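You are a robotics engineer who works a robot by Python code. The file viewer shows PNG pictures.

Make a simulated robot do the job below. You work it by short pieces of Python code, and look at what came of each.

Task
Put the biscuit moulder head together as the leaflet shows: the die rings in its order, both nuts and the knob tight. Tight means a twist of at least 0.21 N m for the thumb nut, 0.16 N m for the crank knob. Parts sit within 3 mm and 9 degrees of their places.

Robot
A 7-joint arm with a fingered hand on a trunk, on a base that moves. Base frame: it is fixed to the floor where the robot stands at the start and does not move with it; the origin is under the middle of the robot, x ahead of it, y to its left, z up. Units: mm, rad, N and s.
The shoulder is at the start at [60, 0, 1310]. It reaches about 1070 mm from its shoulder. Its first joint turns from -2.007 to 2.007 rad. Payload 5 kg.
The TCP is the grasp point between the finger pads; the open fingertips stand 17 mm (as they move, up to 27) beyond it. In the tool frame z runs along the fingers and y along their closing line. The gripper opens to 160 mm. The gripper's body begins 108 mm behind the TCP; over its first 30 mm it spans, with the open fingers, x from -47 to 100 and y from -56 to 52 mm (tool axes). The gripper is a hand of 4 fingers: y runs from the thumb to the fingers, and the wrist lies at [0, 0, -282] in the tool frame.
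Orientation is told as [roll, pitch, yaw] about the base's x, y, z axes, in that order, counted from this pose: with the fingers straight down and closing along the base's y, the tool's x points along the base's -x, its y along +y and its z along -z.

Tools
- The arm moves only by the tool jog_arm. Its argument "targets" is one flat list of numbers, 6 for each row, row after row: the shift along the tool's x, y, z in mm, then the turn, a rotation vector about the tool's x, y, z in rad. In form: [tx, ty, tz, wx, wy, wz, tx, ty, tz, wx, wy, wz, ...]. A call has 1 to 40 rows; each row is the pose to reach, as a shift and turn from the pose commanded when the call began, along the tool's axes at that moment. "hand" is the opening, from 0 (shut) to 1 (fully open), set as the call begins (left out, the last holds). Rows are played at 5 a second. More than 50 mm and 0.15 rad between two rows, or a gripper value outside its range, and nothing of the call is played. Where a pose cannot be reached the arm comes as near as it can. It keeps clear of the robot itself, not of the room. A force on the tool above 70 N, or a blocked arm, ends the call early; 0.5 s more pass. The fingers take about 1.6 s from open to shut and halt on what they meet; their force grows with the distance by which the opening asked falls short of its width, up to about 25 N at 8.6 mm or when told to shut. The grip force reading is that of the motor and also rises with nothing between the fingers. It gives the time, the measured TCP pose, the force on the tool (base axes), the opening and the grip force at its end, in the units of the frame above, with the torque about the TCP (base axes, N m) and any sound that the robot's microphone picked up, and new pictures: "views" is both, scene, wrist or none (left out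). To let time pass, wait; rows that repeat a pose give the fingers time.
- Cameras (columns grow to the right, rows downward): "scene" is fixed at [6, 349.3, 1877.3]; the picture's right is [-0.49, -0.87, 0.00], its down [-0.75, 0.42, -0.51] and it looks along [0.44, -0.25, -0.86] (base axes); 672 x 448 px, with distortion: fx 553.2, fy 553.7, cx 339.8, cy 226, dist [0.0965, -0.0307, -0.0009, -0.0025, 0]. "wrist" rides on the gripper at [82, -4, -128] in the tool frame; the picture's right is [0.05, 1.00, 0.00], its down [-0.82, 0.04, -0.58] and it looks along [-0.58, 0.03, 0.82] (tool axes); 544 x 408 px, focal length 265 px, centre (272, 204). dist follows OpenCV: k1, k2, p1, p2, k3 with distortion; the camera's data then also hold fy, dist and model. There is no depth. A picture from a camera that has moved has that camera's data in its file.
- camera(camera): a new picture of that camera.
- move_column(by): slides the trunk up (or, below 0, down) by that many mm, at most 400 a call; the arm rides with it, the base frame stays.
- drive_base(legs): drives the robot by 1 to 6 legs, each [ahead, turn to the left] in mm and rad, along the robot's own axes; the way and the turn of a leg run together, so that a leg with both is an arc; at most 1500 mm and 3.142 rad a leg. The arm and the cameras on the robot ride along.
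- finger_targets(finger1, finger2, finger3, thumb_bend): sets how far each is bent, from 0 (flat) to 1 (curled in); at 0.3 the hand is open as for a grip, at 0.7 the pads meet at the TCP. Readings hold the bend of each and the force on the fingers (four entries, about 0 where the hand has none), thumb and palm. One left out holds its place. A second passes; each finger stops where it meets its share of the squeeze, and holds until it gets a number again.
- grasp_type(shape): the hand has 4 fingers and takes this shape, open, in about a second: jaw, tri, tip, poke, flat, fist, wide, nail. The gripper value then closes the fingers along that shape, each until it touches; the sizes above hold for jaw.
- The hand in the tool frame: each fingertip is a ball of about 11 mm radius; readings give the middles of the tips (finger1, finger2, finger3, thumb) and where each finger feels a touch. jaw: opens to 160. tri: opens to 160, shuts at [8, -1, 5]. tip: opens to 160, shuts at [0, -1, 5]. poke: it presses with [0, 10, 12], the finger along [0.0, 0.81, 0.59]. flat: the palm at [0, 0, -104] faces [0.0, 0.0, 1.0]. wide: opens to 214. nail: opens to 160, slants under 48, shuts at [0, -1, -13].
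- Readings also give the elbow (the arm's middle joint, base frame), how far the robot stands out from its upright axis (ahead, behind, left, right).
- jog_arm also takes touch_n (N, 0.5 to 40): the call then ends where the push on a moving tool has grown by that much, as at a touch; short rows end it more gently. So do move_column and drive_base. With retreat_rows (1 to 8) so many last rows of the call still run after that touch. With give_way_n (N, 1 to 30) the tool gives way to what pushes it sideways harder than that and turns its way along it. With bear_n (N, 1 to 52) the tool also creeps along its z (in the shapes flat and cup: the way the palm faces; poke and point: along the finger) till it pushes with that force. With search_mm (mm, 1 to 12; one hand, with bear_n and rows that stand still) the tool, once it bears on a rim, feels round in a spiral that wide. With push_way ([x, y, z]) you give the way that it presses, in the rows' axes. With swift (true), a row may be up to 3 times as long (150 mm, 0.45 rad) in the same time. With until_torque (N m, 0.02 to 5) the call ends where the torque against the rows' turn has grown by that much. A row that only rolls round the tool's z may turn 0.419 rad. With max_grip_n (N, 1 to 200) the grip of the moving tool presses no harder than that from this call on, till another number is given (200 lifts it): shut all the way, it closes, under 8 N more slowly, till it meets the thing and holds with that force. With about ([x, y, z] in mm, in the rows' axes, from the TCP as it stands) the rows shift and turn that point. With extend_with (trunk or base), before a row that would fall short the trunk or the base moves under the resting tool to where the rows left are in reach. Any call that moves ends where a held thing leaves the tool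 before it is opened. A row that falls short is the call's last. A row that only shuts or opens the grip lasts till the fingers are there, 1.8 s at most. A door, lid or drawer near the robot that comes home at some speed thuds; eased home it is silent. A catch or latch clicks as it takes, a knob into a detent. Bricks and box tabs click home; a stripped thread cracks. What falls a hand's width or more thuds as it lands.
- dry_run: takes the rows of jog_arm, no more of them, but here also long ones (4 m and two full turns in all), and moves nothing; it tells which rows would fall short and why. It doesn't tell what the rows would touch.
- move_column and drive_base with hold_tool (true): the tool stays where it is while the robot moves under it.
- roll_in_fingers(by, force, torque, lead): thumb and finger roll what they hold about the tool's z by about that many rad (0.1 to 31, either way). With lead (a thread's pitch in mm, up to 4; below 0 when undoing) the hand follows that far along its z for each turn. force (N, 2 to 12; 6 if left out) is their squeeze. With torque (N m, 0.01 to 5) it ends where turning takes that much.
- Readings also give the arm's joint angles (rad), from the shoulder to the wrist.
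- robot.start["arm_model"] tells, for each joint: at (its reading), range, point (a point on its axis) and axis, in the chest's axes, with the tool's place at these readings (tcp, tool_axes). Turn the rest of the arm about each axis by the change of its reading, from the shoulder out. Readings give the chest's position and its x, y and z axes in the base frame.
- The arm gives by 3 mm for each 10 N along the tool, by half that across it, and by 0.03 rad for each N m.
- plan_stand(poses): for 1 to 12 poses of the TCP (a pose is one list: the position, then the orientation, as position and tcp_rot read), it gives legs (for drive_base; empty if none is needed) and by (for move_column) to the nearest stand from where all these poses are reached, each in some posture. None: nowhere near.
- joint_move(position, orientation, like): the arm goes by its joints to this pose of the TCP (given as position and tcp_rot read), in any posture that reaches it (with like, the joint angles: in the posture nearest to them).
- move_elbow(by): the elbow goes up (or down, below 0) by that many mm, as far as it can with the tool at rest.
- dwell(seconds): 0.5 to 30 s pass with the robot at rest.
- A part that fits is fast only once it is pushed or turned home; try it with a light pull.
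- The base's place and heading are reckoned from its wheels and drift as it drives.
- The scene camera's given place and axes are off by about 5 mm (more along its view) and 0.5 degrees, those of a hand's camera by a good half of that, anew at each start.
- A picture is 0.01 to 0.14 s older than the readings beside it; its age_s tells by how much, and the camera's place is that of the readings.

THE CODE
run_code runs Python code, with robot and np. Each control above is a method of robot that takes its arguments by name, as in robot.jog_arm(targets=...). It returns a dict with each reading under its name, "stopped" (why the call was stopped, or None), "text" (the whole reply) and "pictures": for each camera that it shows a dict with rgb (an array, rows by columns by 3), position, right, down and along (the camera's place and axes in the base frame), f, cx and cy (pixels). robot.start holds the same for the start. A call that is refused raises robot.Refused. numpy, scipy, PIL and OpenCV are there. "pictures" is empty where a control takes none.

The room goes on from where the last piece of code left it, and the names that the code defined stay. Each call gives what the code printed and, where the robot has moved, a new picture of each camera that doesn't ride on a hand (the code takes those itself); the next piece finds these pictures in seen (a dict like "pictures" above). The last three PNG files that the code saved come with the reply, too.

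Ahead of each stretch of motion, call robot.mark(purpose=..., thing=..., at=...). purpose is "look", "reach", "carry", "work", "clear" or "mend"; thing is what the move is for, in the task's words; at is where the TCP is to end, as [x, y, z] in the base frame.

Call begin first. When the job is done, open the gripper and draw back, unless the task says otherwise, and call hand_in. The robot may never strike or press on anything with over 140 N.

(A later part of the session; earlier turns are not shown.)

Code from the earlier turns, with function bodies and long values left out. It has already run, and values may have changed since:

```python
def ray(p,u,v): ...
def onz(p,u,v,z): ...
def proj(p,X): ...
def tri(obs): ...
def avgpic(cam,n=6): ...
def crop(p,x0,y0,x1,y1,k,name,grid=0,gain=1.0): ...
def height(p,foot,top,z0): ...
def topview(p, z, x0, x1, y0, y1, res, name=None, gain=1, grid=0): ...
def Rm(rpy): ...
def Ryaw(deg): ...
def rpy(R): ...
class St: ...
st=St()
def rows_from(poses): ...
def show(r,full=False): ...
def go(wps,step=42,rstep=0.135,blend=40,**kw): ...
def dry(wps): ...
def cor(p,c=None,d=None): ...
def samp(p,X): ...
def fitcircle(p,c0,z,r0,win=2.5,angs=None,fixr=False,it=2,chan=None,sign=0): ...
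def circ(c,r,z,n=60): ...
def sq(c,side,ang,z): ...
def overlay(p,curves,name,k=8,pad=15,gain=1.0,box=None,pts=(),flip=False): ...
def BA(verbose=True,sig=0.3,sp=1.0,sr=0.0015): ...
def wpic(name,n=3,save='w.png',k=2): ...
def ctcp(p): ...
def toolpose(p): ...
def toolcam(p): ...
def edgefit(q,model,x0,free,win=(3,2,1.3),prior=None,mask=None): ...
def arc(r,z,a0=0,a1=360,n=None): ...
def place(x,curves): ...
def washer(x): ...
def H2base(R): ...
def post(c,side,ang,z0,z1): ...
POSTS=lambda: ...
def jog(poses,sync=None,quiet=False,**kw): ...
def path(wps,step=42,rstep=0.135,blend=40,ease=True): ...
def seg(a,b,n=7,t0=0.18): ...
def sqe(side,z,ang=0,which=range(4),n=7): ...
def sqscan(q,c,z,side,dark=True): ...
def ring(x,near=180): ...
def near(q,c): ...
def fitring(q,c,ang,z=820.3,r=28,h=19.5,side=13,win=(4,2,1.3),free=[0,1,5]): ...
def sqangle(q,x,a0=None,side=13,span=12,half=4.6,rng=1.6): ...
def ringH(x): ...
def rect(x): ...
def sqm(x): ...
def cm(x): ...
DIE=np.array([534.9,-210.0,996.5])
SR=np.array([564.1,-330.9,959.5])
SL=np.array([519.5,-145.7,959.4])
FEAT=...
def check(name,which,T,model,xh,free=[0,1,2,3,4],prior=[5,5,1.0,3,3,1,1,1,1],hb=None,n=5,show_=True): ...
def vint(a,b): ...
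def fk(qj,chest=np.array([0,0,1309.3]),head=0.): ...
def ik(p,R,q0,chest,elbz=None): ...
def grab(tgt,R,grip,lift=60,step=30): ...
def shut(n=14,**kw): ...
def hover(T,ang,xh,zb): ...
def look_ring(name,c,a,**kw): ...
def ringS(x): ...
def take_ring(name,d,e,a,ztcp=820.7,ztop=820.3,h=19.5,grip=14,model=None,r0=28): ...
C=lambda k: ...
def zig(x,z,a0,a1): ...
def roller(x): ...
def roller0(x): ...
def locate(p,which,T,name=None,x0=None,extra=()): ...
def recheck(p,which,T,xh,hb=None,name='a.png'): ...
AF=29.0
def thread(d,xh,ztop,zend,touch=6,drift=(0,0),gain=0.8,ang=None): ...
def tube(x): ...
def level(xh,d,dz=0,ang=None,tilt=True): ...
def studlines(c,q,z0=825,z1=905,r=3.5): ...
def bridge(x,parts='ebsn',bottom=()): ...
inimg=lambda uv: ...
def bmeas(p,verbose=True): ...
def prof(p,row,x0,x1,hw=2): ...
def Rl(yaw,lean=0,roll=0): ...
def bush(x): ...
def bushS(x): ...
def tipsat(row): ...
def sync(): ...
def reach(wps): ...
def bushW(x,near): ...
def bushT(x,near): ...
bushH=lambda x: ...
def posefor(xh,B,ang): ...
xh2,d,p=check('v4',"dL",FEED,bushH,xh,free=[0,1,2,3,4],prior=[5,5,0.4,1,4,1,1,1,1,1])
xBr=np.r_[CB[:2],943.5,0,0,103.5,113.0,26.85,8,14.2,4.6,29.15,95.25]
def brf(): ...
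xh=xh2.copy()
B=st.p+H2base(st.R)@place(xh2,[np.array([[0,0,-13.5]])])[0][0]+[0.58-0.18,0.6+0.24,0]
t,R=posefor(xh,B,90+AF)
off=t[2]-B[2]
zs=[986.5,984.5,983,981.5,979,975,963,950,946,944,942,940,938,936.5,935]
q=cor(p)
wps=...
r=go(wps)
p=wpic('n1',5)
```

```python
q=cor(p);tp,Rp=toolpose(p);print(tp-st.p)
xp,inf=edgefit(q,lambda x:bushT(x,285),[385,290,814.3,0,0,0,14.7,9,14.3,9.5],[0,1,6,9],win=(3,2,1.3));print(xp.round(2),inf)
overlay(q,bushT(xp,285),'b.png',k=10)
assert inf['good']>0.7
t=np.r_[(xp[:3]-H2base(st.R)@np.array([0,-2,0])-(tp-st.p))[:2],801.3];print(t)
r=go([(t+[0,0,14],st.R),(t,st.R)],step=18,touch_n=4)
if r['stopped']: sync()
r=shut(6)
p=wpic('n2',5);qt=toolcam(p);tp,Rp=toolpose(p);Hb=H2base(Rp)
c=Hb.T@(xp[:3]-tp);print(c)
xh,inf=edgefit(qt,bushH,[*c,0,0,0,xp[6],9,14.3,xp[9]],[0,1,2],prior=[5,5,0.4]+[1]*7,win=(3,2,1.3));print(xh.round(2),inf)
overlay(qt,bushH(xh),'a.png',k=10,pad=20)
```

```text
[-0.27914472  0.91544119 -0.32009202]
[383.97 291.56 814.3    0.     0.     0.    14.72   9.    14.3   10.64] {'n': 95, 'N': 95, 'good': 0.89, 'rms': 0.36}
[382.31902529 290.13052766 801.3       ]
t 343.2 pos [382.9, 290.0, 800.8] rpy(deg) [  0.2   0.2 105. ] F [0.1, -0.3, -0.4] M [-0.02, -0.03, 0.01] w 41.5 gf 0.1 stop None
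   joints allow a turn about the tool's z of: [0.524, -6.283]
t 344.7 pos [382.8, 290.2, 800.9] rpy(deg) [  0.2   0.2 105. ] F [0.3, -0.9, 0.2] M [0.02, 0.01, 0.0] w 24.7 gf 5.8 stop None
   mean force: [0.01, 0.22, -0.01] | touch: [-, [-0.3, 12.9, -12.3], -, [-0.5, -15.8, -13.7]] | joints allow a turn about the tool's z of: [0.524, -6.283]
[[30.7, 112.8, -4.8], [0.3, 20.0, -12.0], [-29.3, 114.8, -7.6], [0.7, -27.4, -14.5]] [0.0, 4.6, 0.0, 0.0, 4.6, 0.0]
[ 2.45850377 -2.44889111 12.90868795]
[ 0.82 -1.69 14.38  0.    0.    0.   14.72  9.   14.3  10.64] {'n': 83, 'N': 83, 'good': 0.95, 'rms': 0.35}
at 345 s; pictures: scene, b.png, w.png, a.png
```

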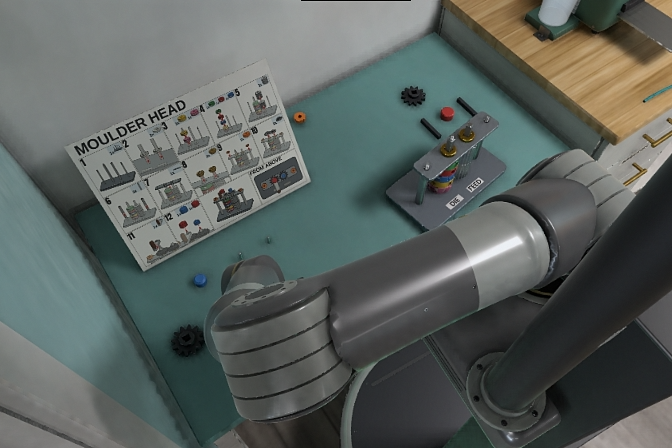

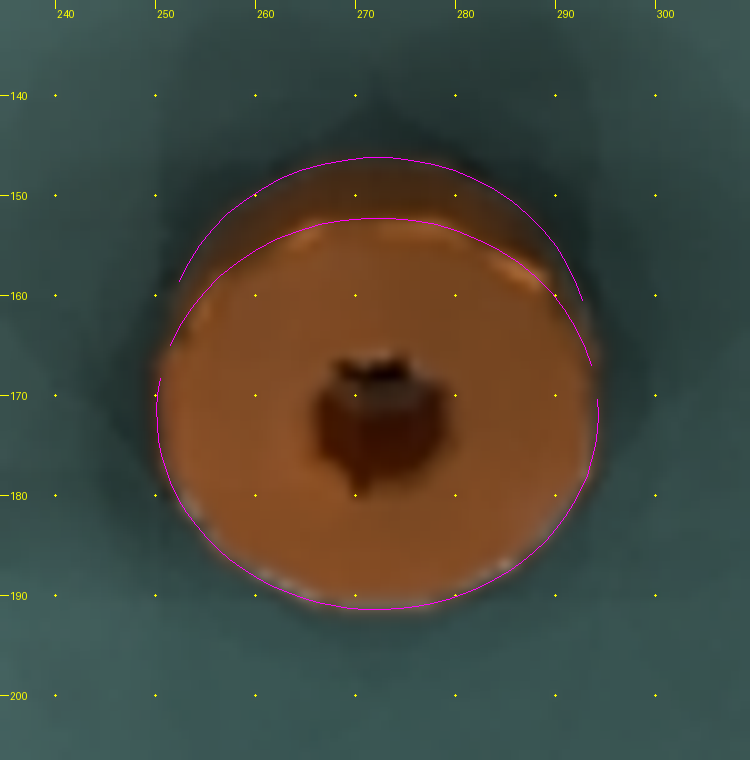

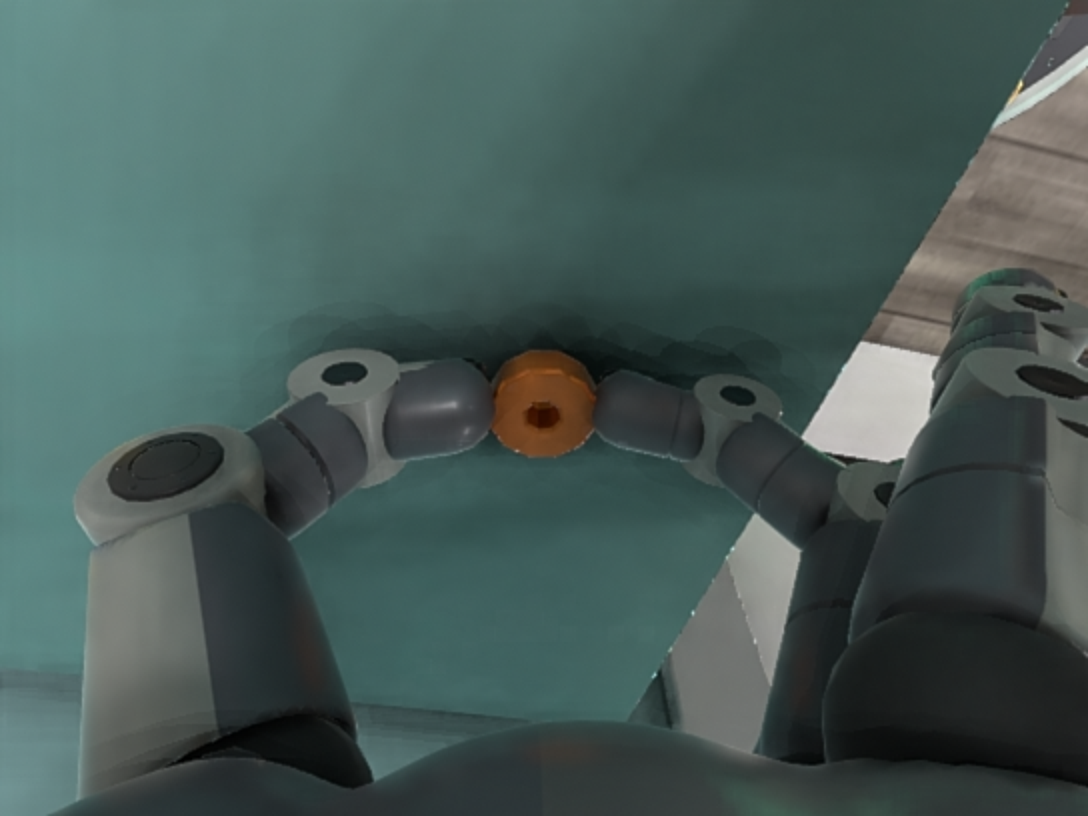

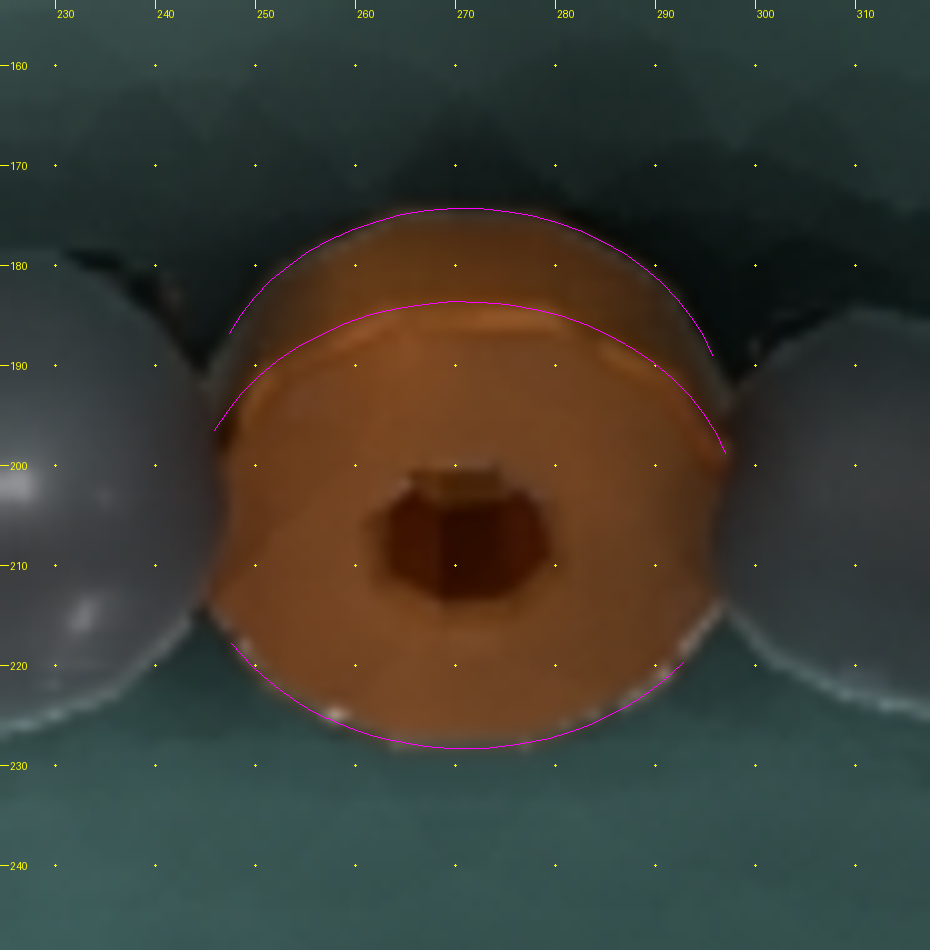

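```python
xh[8]=15.3
tgt,R=posefor(xh,np.r_[SL[:2],963.5],103.5);print(tgt)
robot.mark(purpose='carry',thing='thumb nut',at=[518,-147,957])
t=st.p.copy()
r=jog([(t+[0,0,z],st.R) for z in (2,6,12)],max_grip_n=7)
if not r['stopped']:
    r=go([(np.array([395,270,870.]),Ryaw(105)),(np.array([490,-40,990.]),R),(np.r_[tgt[:2],983],R),(tgt,R)],step=38)
sync()
p=wpic('n3',5);qt=toolcam(p)
x,inf=edgefit(qt,bushH,xh,[0,1,2,3,4],prior=[5,5,0.4,1,4]+[1]*5,win=(2,1.3,1));print(x.round(2),inf)
```

```text
[ 518.04852558 -146.88917329  964.41829346]
t 345.9 pos [382.2, 290.1, 812.6] rpy(deg) [  0.2   0.2 105. ] F [0.5, 0.3, -0.3] M [0.0, 0.01, -0.05] w 24.4 gf 7.1 stop None
   touch: [-, [-0.3, 13.7, -12.5], -, [-0.2, -15.9, -14.3]] | joints allow a turn about the tool's z of: [0.524, -6.283]
t 349.5 pos [519.5, -147.1, 964.4] rpy(deg) [  0.2  -0.1 103.9] F [-0.1, 0.5, -0.8] M [0.01, 0.02, 0.03] w 24.3 gf 6.9 stop None
   touch: [-, [0.0, 13.2, -12.4], -, [0.1, -15.7, -13.8]] | joints allow a turn about the tool's z of: [1.92, -6.283]
sync: dp [ 0.14 -0.08  0.01] rpy [  0.   -0.  103.5] was [  0.    0.  103.5]
[ 2.51 -1.35 11.85 -0.19 -0.25  0.   14.72  9.   15.3  10.64] {'n': 83, 'N': 83, 'good': 0.89, 'rms': 0.35}
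at 350 s; pictures: scene, w.png
```

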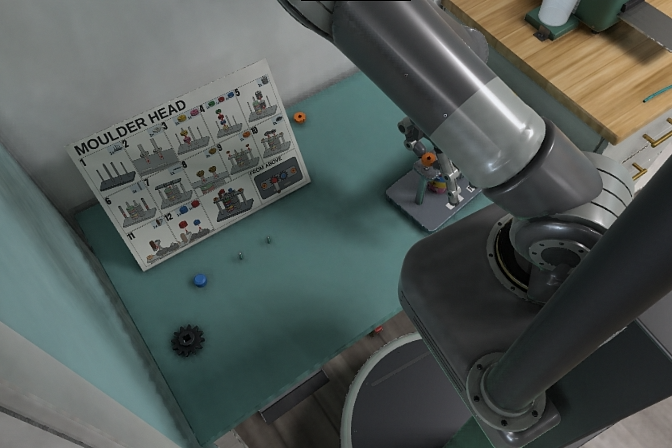

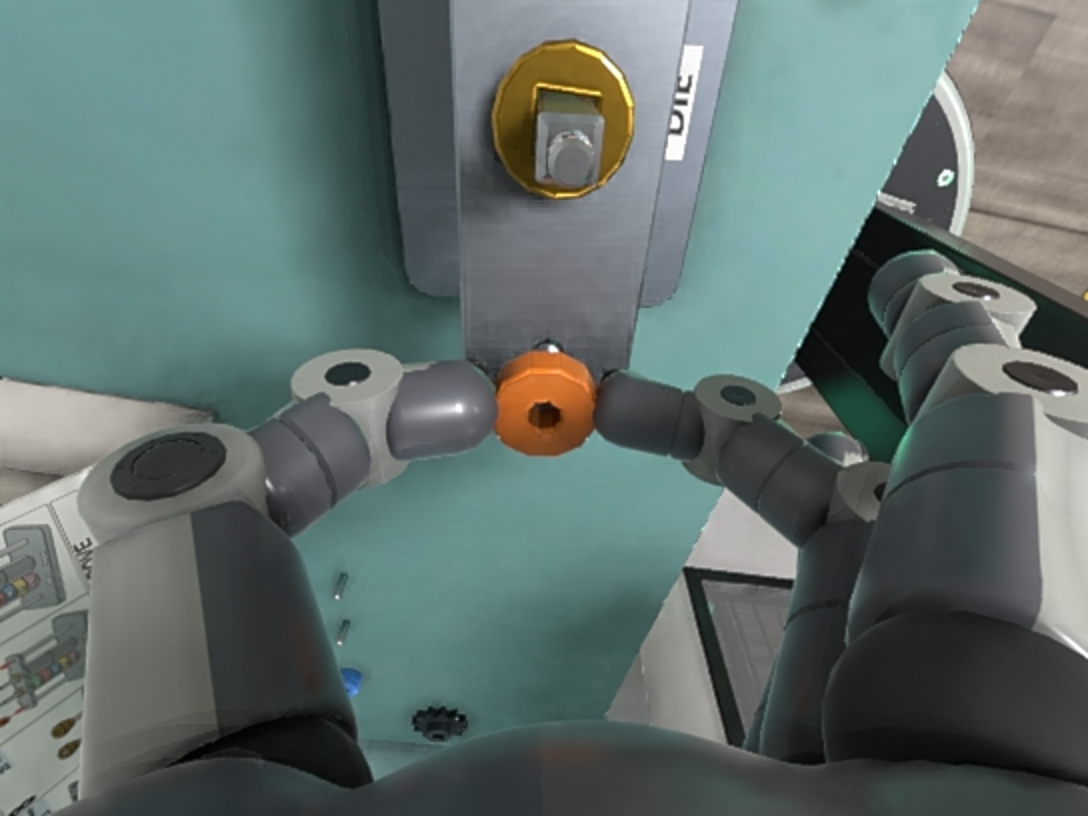

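```python
q=cor(p);tp,Rp=toolpose(p);Hb=H2base(Rp);print(tp-st.p)
x0=xh.copy();x0[2]=13.6;x0[8]=14.7
xh2,inf=edgefit(qt,bushH,x0,[0,1,6],win=(2,1.3,1));print(xh2.round(2),inf)
cs=FEAT['t']()+[arc(16.75,0,0,360,49)+np.r_[DIE[:2],950]]+place(xBr,[seg([10,s_*26.85,-0.7],[95,s_*26.85,-0.7],30,0) for s_ in(1,-1)])
for nm,c_ in (('t',cs[:1]),('all',cs)):
    xx,inf=edgefit(q,lambda x:[c+x[:3] for c in c_],[0,0,0],[0,1,2],win=(4,2,1.3),prior=[3,3,0.5])
    W=tp+Hb@place(xh2,[np.array([[0,0,-xh2[8]]])])[0][0]
    print(nm,xx.round(2),inf,'err',(W-SL-xx).round(2),(Hb.T@(W-SL-xx)).round(2))
overlay(q,[c+xx for c in cs+[arc(4.6,0,0,360)+np.r_[SL[:2],943.5]]]+[c@Hb.T+tp for c in bushH(xh2)],'a.png',k=5,box=(215,10,355,240),gain=1.1)
```

```text
[ 0.42003097  0.23921967 -0.8608522 ]
[ 1.29 -1.42 13.6   0.    0.    0.   14.51  9.   14.7  10.64] {'n': 83, 'N': 83, 'good': 0.87, 'rms': 0.37}
t [ 0.97 -2.08 10.74] {'n': 25, 'N': 25, 'good': 0.68, 'rms': 0.74} err [-0.8   2.64 -7.68] [ 2.73  0.13 -7.69]
all [-0.58  0.75 -0.86] {'n': 133, 'N': 134, 'good': 0.66, 'rms': 0.6} err [ 0.75 -0.19  3.93] [-0.36 -0.67  3.93]
at 350 s; pictures: a.png
```

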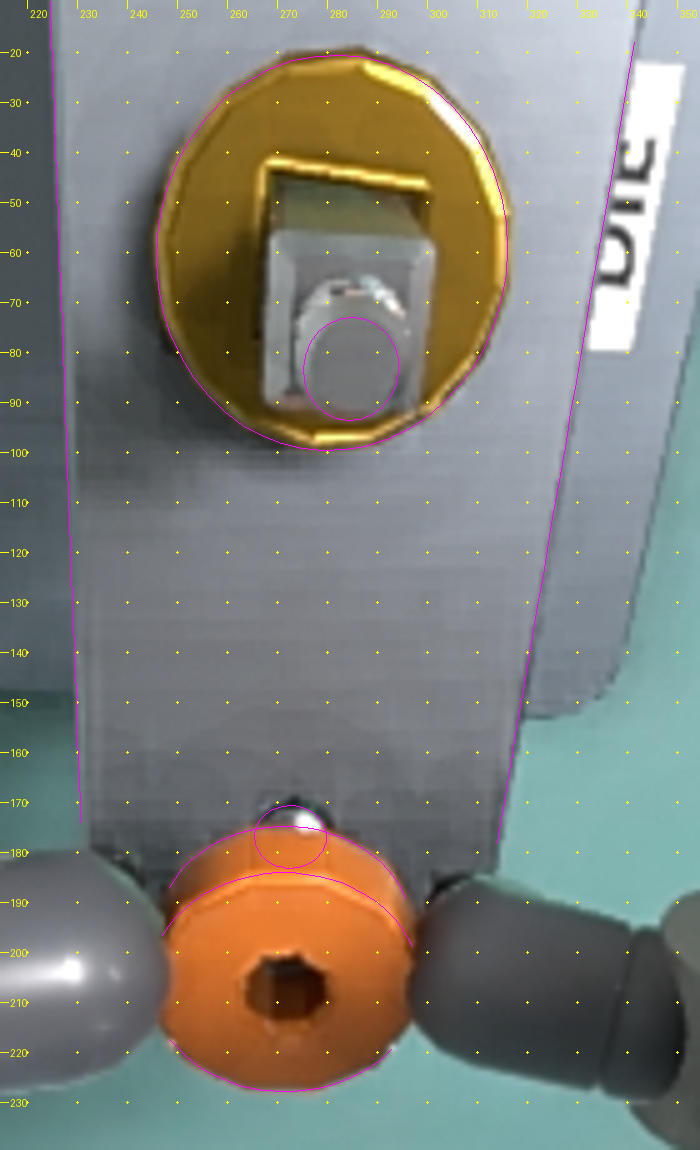

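```python
xy=(st.p+H2base(st.R)@np.array([0.1,0.9,0]))[:2]
r=jog([(np.r_[xy,z],st.R) for z in (963,961.5,960,958.5,957,955.5,954,952)],touch_n=3)
sync();print(st.p,r['finger forces'])
p=wpic('n4',5);qt=toolcam(p)
x,inf=edgefit(qt,bushH,xh2,[0,1,2,3,4],prior=[5,5,0.4,1,4]+[1]*5,win=(2,1.3,1));print(x.round(2),inf)
overlay(qt,bushH(x),'a.png',k=10,pad=20)
```

```text
t 351.6 pos [517.0, -147.1, 952.1] rpy(deg) [  0.1  -0.1 103.9] F [0.2, -0.4, 0.3] M [0.01, 0.01, 0.0] w 24.3 gf 6.7 stop None
   touch: [-, [-0.7, 13.1, -11.5], -, [0.1, -16.1, -14.4]] | joints allow a turn about the tool's z of: [1.92, -6.283]
sync: dp [ 0.17 -0.1   0.09] rpy [  0.    0.  103.5] was [  0.   -0.  103.5]
[ 517.45341405 -147.18633021  952.08681435] [0.0, 6.0, 0.0, 0.0, 6.1, 0.1]
[ 1.2  -1.48 13.65 -0.14  0.18  0.   14.51  9.   14.7  10.64] {'n': 83, 'N': 83, 'good': 0.87, 'rms': 0.36}
at 352 s; pictures: scene, w.png, a.png
```

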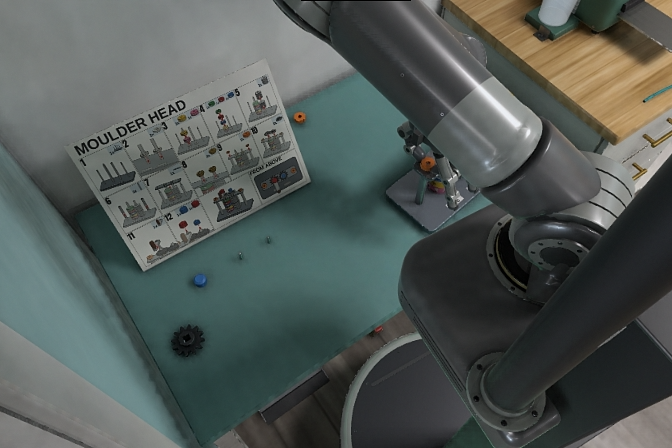

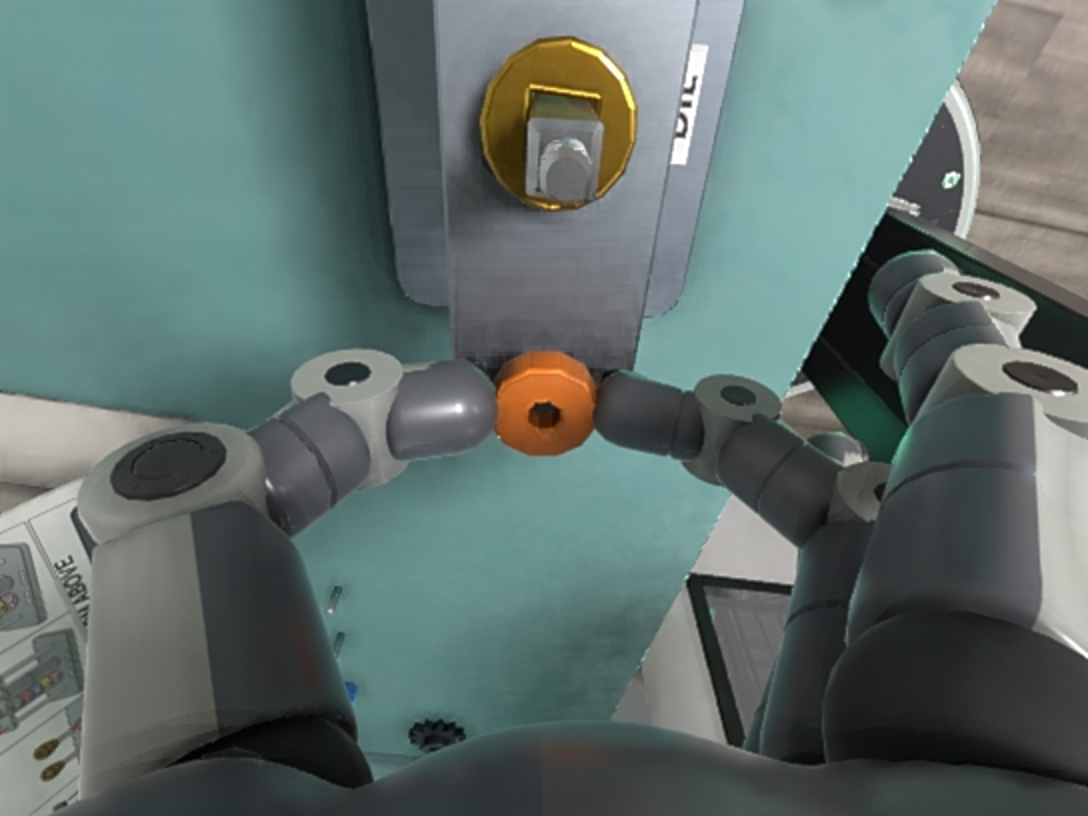

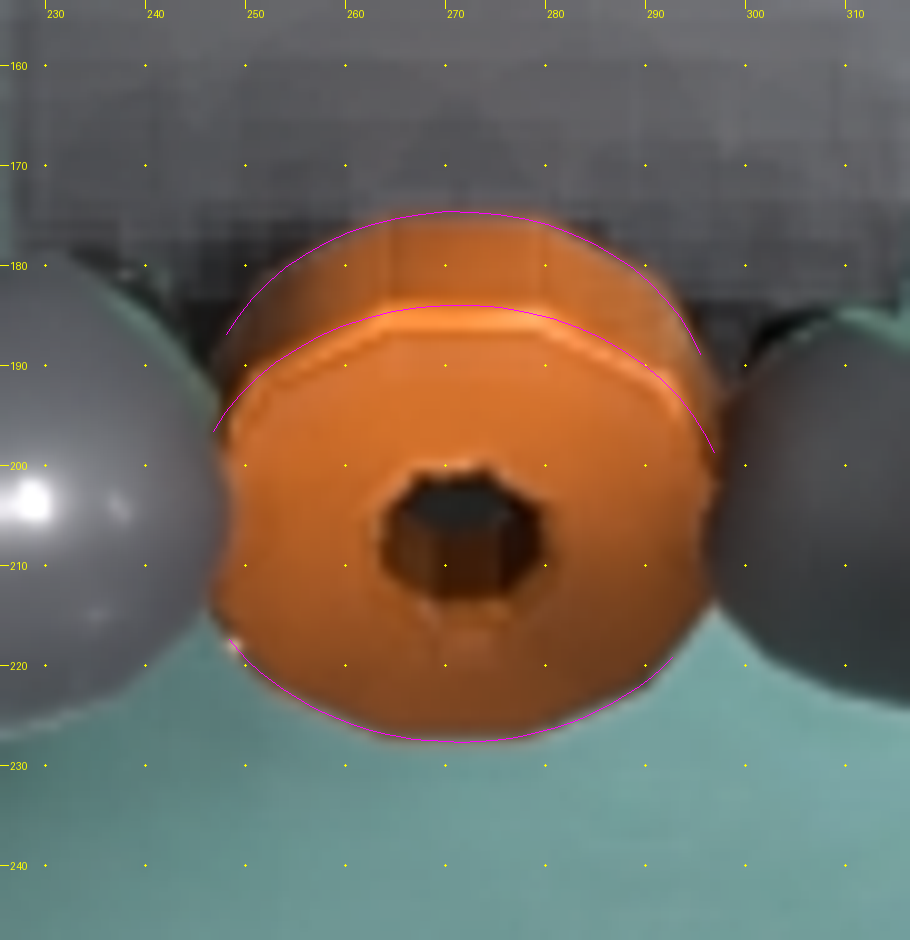

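```python
xy=st.p[:2]
r=jog([(np.r_[xy,z],st.R) for z in (950.5,949,947.5,946,944.5,943.5)],touch_n=2.5)
sync();print(st.p,r['finger forces'])
p=wpic('n5',5,save=None);qt=toolcam(p)
x,inf=edgefit(qt,bushH,xh2,[0,1,2,3,4],prior=[5,5,0.4,1,4]+[1]*5,win=(2,1.3,1));print(x.round(2),inf)
overlay(qt,bushH(x),'a.png',k=10,pad=20)
```

```text
t 352.3 pos [517.3, -147.2, 951.7] rpy(deg) [  0.2  -0.1 103.9] F [0.2, -1.3, -1.7] M [0.03, -0.02, 0.0] w 23.9 gf 7.2 stop stopped in row 1: the force on the tool changed by as much as was asked; the commanded pose now lies on the row's line, as far along as the tool got
   touch: [-, [-0.2, 13.3, -12.6], -, [-0.3, -16.4, -13.9]] | joints allow a turn about the tool's z of: [1.92, -6.283] | stopped in row 1: the force on the tool changed by as much as was asked; the commanded pose now lies on the row's line, as far along as the tool got
sync: dp [-0.3  -0.06  0.14] rpy [  0.    0.  103.5] was [  0.    0.  103.5]
[ 517.15697651 -147.24868808  951.82964135] [0.1, 5.6, 0.0, 0.0, 6.4, 0.0]
[ 0.82 -1.52 13.59 -0.08 -0.52  0.   14.51  9.   14.7  10.64] {'n': 83, 'N': 83, 'good': 0.92, 'rms': 0.34}
at 352 s; pictures: scene, a.png
```

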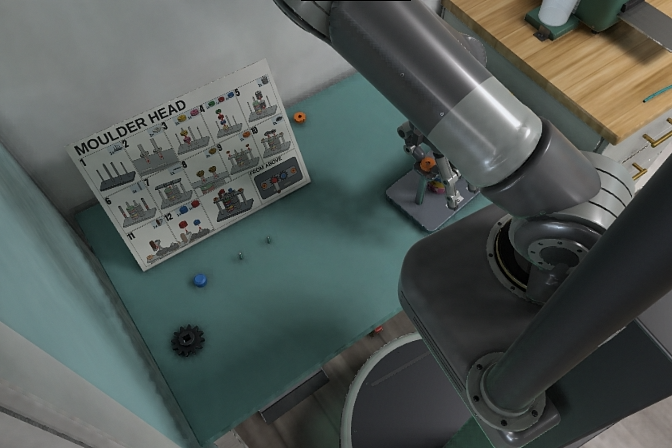

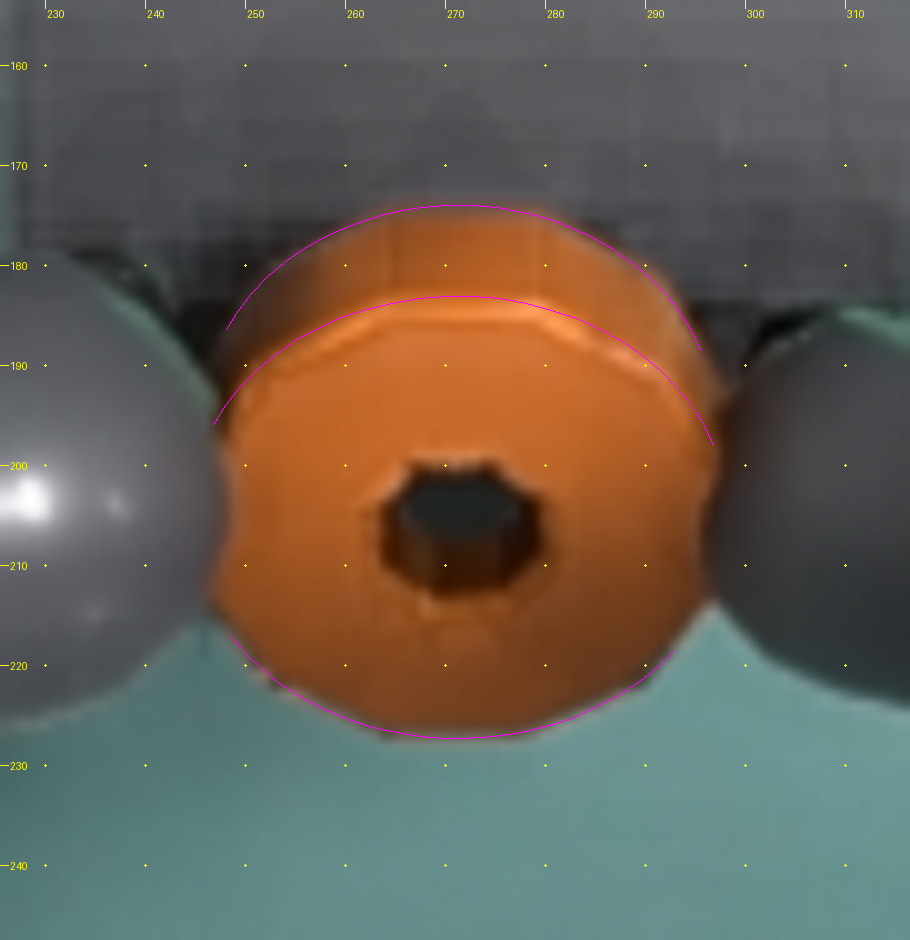

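```python
robot.mark(purpose='work',thing='thumb nut',at=[517,-147,945])
r=robot.roll_in_fingers(by=12.5,force=6,torque=0.28,lead=1.25);st.r=r;show(r,True)
sync()
p=wpic('n6',5);qt=toolcam(p)
x,inf=edgefit(qt,bushH,xh2,[0,1,2],prior=[0.5,5,3,1,4]+[1]*5,win=(3,2,1.3,1));print(x.round(2),inf)
overlay(qt,bushH(x),'a.png',k=10,pad=20)
```

```text
t 402.0 pos [520.1, -143.4, 948.8] rpy(deg) [ 1.5  1.1 28.4] F [3.3, 1.8, -0.2] M [-0.07, 0.01, 0.17] w 33.2 gf 0.1 stop the twist at the wrist rose to the torque asked for
t: 402.0
position: [520.1, -143.4, 948.8]
tcp_rot: [0.027, 0.02, 0.495]
wrist_force: [3.3, 1.8, -0.2]
mean force: [2.7, 1.75, -0.16]
moment: [-0.07, 0.01, 0.17]
gripper_width: 33.2
finger_force: 0.1
shape: nail
bend: [0.24, 0.67, 0.25, 0.5]
finger forces: [0.0, 0.1, 0.0, 0.1, 2.3, 0.0]
fingertips: [[29.9, 98.3, 3.3], [-0.3, 26.8, -12.3], [-29.5, 98.0, 2.0], [0.0, -30.5, -15.4]]
touch: [-, -, -, [12.9, -60.5, -34.2]]
joint angles: [-0.737, 1.077, -1.061, 2.349, 1.204, 1.047, 2.498]
elbow: [457.2, 149.5, 1480.1]
trunk travel left (down, up): [-924.0, 66.0]
robot x, y, heading: [115.2, -60.2, 0.005]
stands out: [471.0, 302.0, 345.0, 345.0]
chest position: [115.9, -60.4, 1315.7]
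chest axes: [[1.0, 0.0018, -0.0002], [-0.0018, 1.0, -0.0003], [0.0002, 0.0003, 1.0]]
fingers rolled: 3.787
strokes: 7
stopped: the twist at the wrist rose to the torque asked for
sync: dp [ 2.7   3.11 -1.98] rpy [ 1.55  1.01 28.46] was [  0.    0.  103.5]
[-3.6  -1.25 14.98  0.    0.    0.   14.51  9.   14.7  10.64] {'n': 83, 'N': 83, 'good': 0.88, 'rms': 0.44}
at 402 s; pictures: scene, w.png, a.png
```

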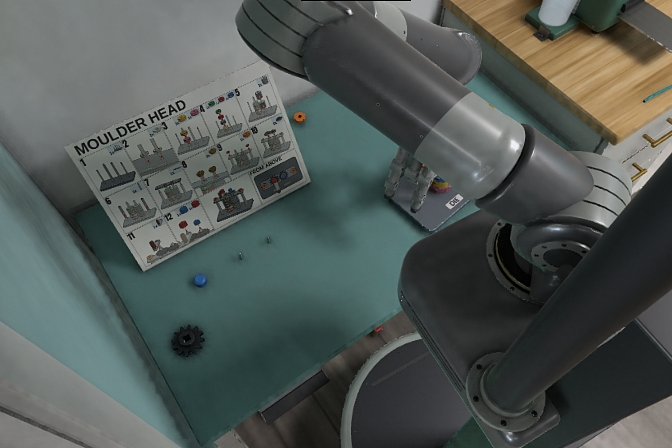

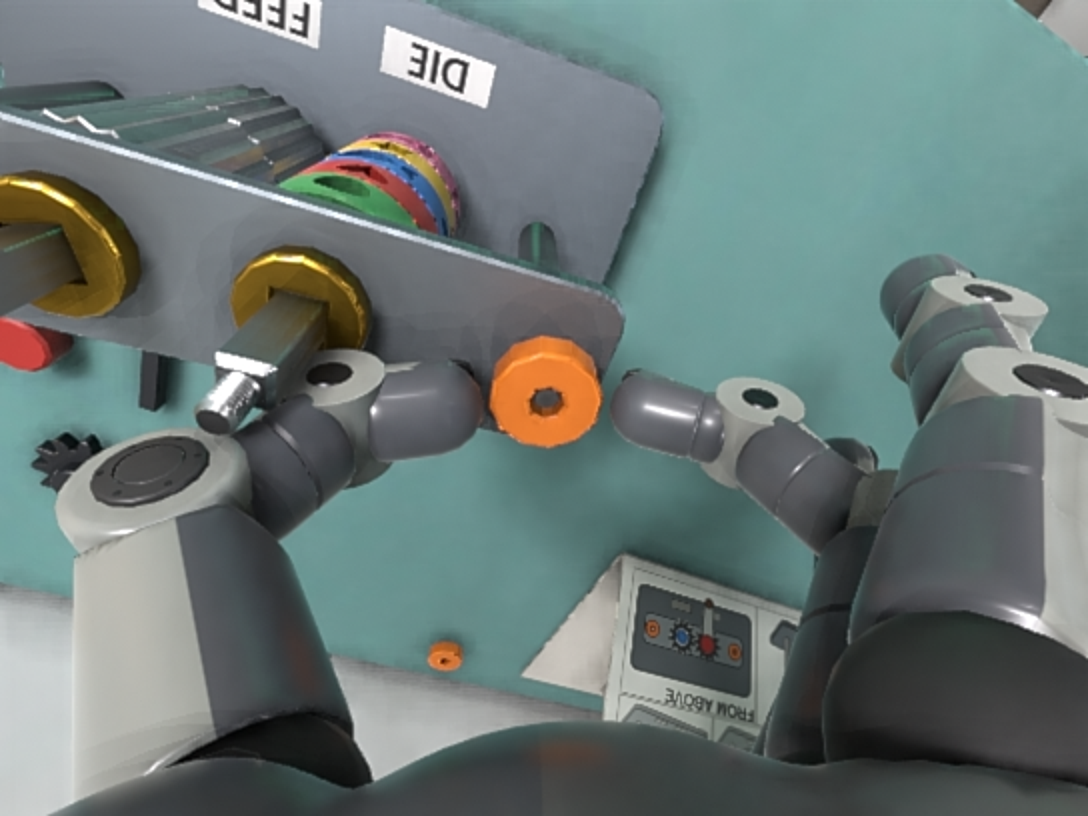

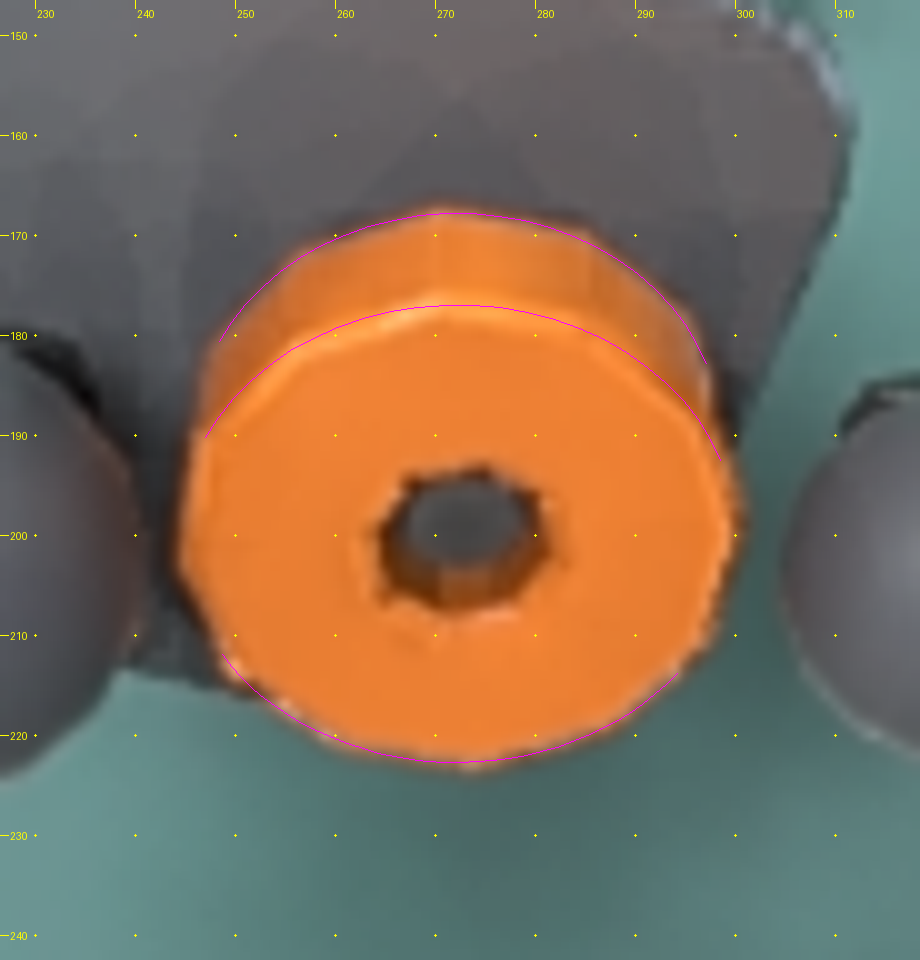

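```python
q=cor(p);tp,Rp=toolpose(p);Hb=H2base(Rp)
Ta,xx,inf=locate(p,'Dt',SL,name='b.png');print(xx.round(2),inf)
def nutz(p,xx,z0,near):
    q=cor(p)
    m=lambda x:place(x,[arc(x[6],-1.0,near+122,near+238,33),arc(x[6],-1.0,near-65,near+65,25),arc(x[6],-10.6,near-65,near+65,25)])
    x,inf=edgefit(q,m,[SL[0]+xx[0],SL[1]+xx[1],z0+xx[2],0,0,0,14.55],[2],win=(3,2,1.3));return x[2]-xx[2],inf
print(nutz(p,xx,963.5,208.4))
# stud top against the nut's top face, in the hand camera
for n in ('n5','n6'):
    pp=st.pics[n];crop(pp,256,188,288,220,24,n+'.png',2,1.6)
```

```text
[-0.13  0.86  0.24 -0.01  0.01  0.01] {'n': 57, 'N': 65, 'good': 0.86, 'rms': 0.39}
(np.float64(964.7612482902109), {'n': 83, 'N': 83, 'good': 0.8, 'rms': 0.51})
at 402 s; pictures: b.png, n5.png, n6.png
```

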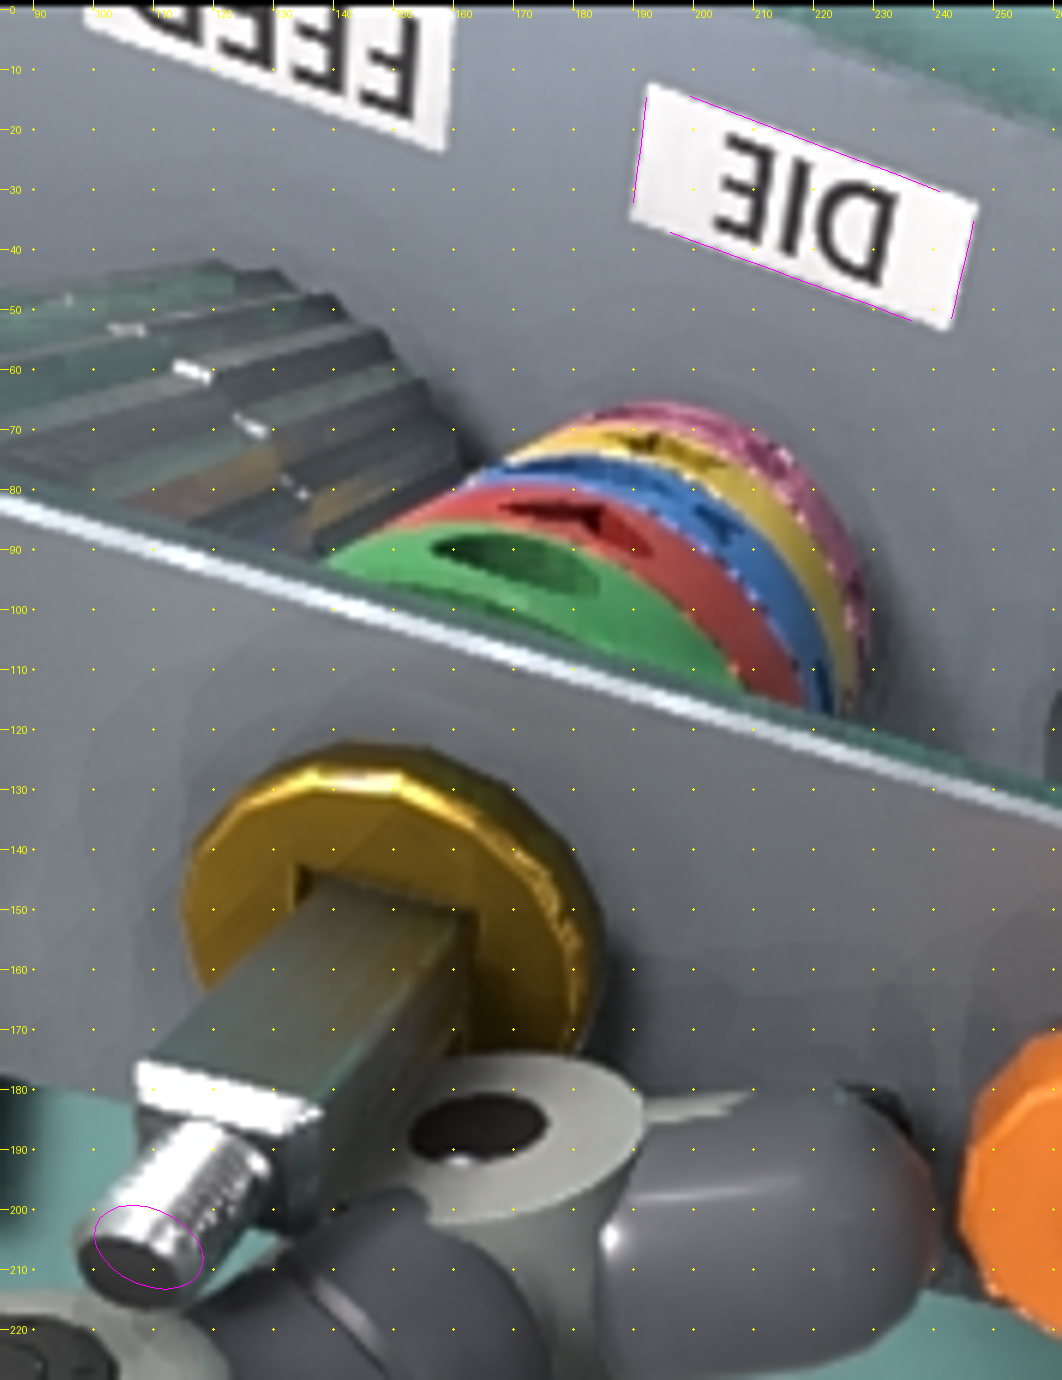

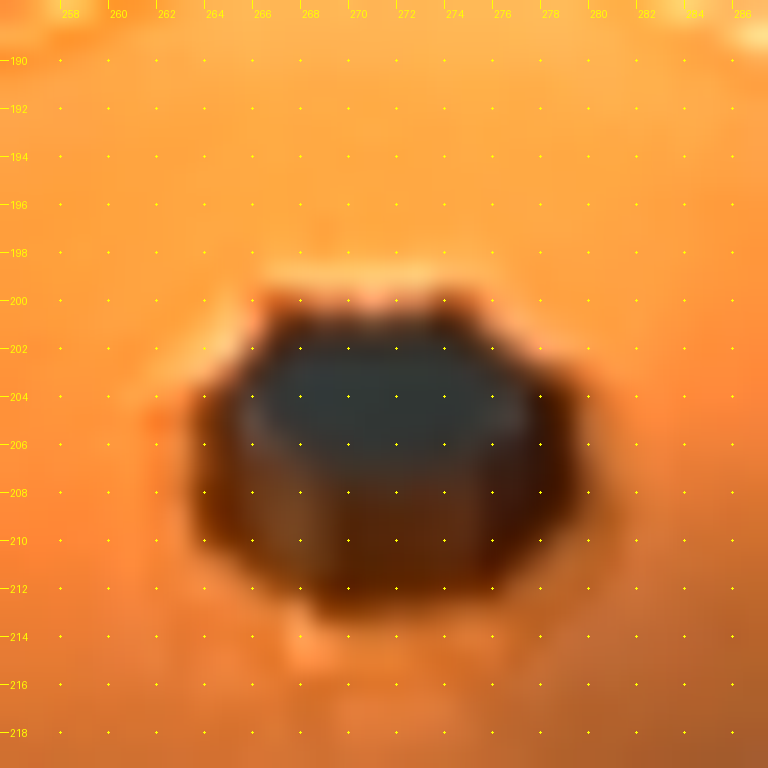

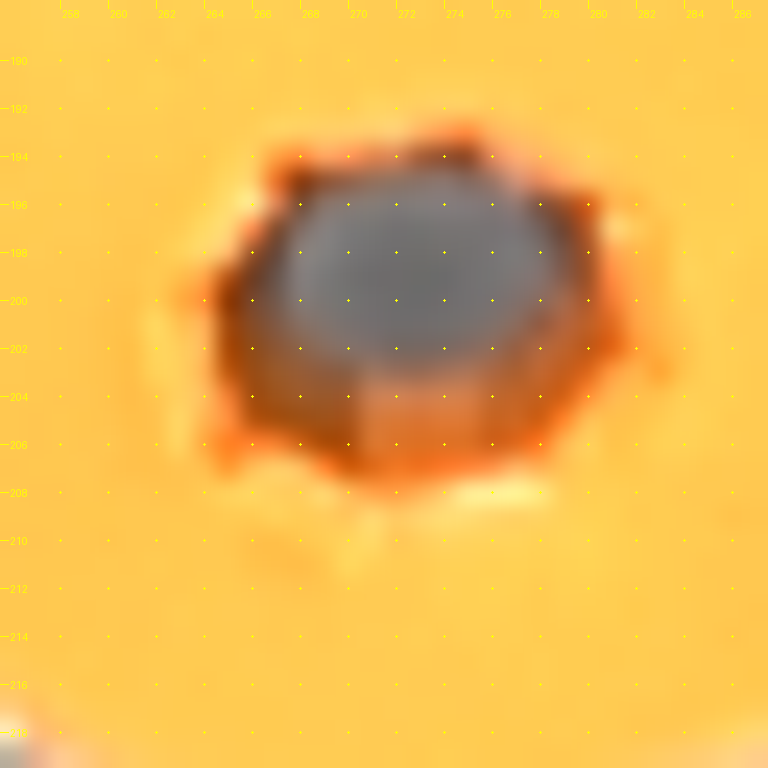

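```python
GC=np.array([0,-1.5,0])
def at_axis(A,yaw,z): 
    R=Ryaw(yaw);return np.r_[A[:2],z]-H2base(R)@GC,R
def turn_rows(A,y0,y1,z0,z1,maxdeg=23):
    n=int(np.ceil(abs(y1-y0)/maxdeg));return [at_axis(A,y0+(y1-y0)*k/n,z0+(z1-z0)*k/n) for k in range(1,n+1)]
AL=np.array([518.7,-145.9])
robot.mark(purpose='work',thing='thumb nut',at=[518,-146,944])
rows=[at_axis(AL,35,949.5),at_axis(AL,42,949.2)]+turn_rows(AL,42,148,949.2,949.2)
try:
    r=jog(rows,hand=0.23)
except robot.Refused as e: print('refused',e)
p=wpic('n7',4);qt=toolcam(p)
x,inf=edgefit(qt,bushH,[0,-1.5,14.8,0,0,0,14.55,9,14.7,10.6],[0,1],win=(4,2,1.3,1));print(x.round(2),inf,st.r['fingertips'])
```

```text
t 404.0 pos [517.6, -146.9, 948.4] rpy(deg) [  0.1   0.2 148.3] F [0.1, 0.0, -0.1] M [0.01, 0.02, 0.01] w 37.1 gf 0.1 stop None
   joints allow a turn about the tool's z of: [2.618, -5.76]
[-0.7  -2.63 14.8   0.    0.    0.   14.55  9.   14.7  10.6 ] {'n': 83, 'N': 83, 'good': 0.87, 'rms': 0.4} [[29.8, 124.2, -14.7], [0.1, 29.7, -12.3], [-30.4, 121.5, -11.1], [-0.2, -31.8, -14.4]]
at 404 s; pictures: scene, w.png
```

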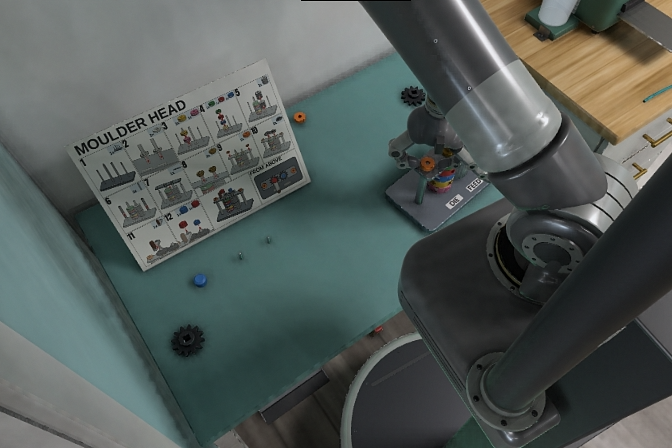

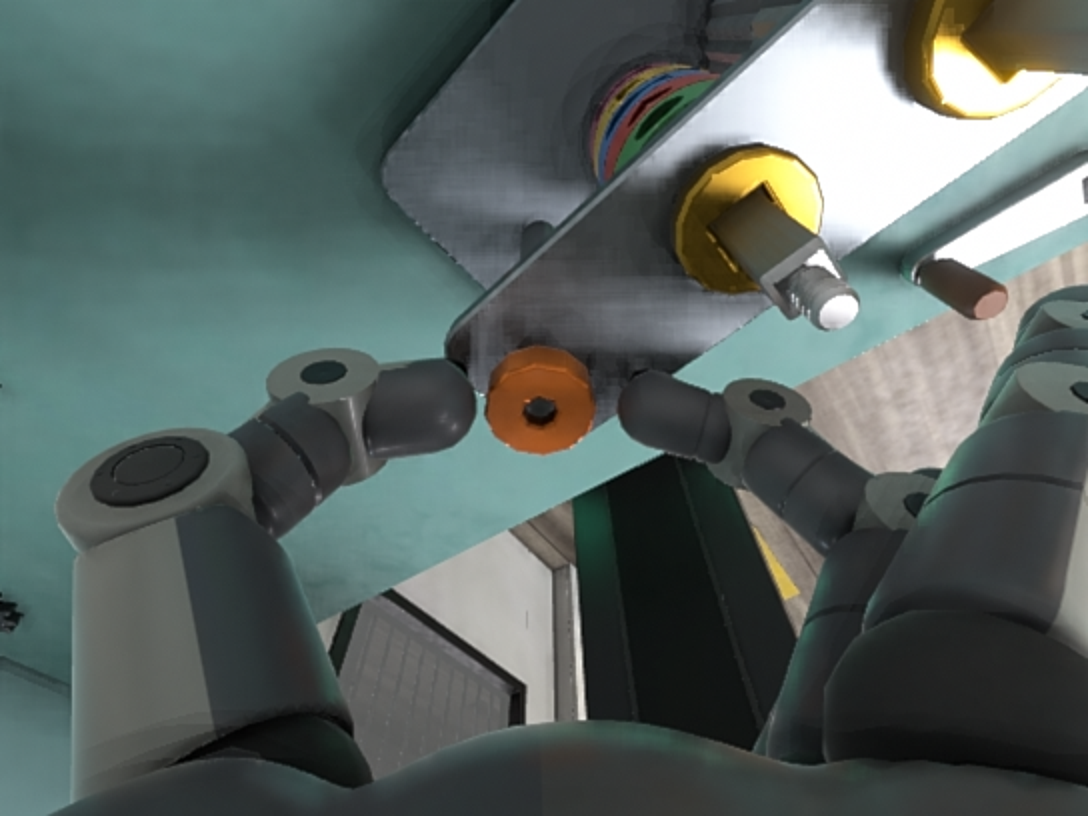

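```python
AL=np.array([519.5,-145.6])
def stroke(A,z,y0=148,y1=40,grip=8,guard=0.12,maxdeg=22):
    dz=1.25*(y0-y1)/360
    r=jog([at_axis(A,y0,z)]+turn_rows(A,y0,y1,z,z-dz,maxdeg),hand=0,max_grip_n=grip,until_torque=guard,quiet=True)
    print('t',r['t'],'yaw',round(np.degrees(r['tcp_rot'][2]),1),'z',r['position'][2],'F',r['wrist_force'],'M',r['moment'],'w',r['gripper_width'],'ff',r['finger forces'],r.get('touch'),r['stopped'],r.get('sound',''))
    if r['stopped']: sync()
    return r
r=stroke(AL,949.0)
print(r['text'])
p=wpic('n8',4)
```

```text
t 406.4 yaw 39.5 z 948.5 F [-4.0, 1.1, -0.7] M [0.04, -0.01, 0.04] w 23.2 ff [0.0, 8.0, 0.1, 0.1, 5.4, 0.0] [None, [0.6, 13.4, -12.1], None, [-1.3, -16.1, -13.9]] None 
t: 406.4
position: [518.2, -144.0, 948.5]
tcp_rot: [0.003, -0.001, 0.69]
wrist_force: [-4.0, 1.1, -0.7]
moment: [0.04, -0.01, 0.04]
gripper_width: 23.2
finger_force: 7.4
shape: nail
bend: [0.23, 0.7, 0.16, 0.53]
finger forces: [0.0, 8.0, 0.1, 0.1, 5.4, 0.0]
fingertips: [[30.8, 99.8, 2.9], [-0.5, 21.5, -11.9], [-30.1, 106.3, -0.1], [-0.4, -27.1, -14.5]]
touch: [-, [0.6, 13.4, -12.1], -, [-1.3, -16.1, -13.9]]
joint angles: [-0.73, 1.051, -1.037, 2.381, 1.276, 0.988, 2.267]
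elbow: [456.0, 147.2, 1489.5]
joints allow a turn about the tool's z of: [0.873, -6.283]
trunk travel left (down, up): [-924.0, 66.0]
robot x, y, heading: [115.2, -60.2, 0.005]
stands out: [473.0, 302.0, 345.0, 345.0]
chest position: [115.5, -60.4, 1316.3]
chest axes: [[1.0, 0.0018, 0.0001], [-0.0018, 1.0, -0.0003], [-0.0001, 0.0003, 1.0]]
at 406 s; pictures: scene, w.png
```

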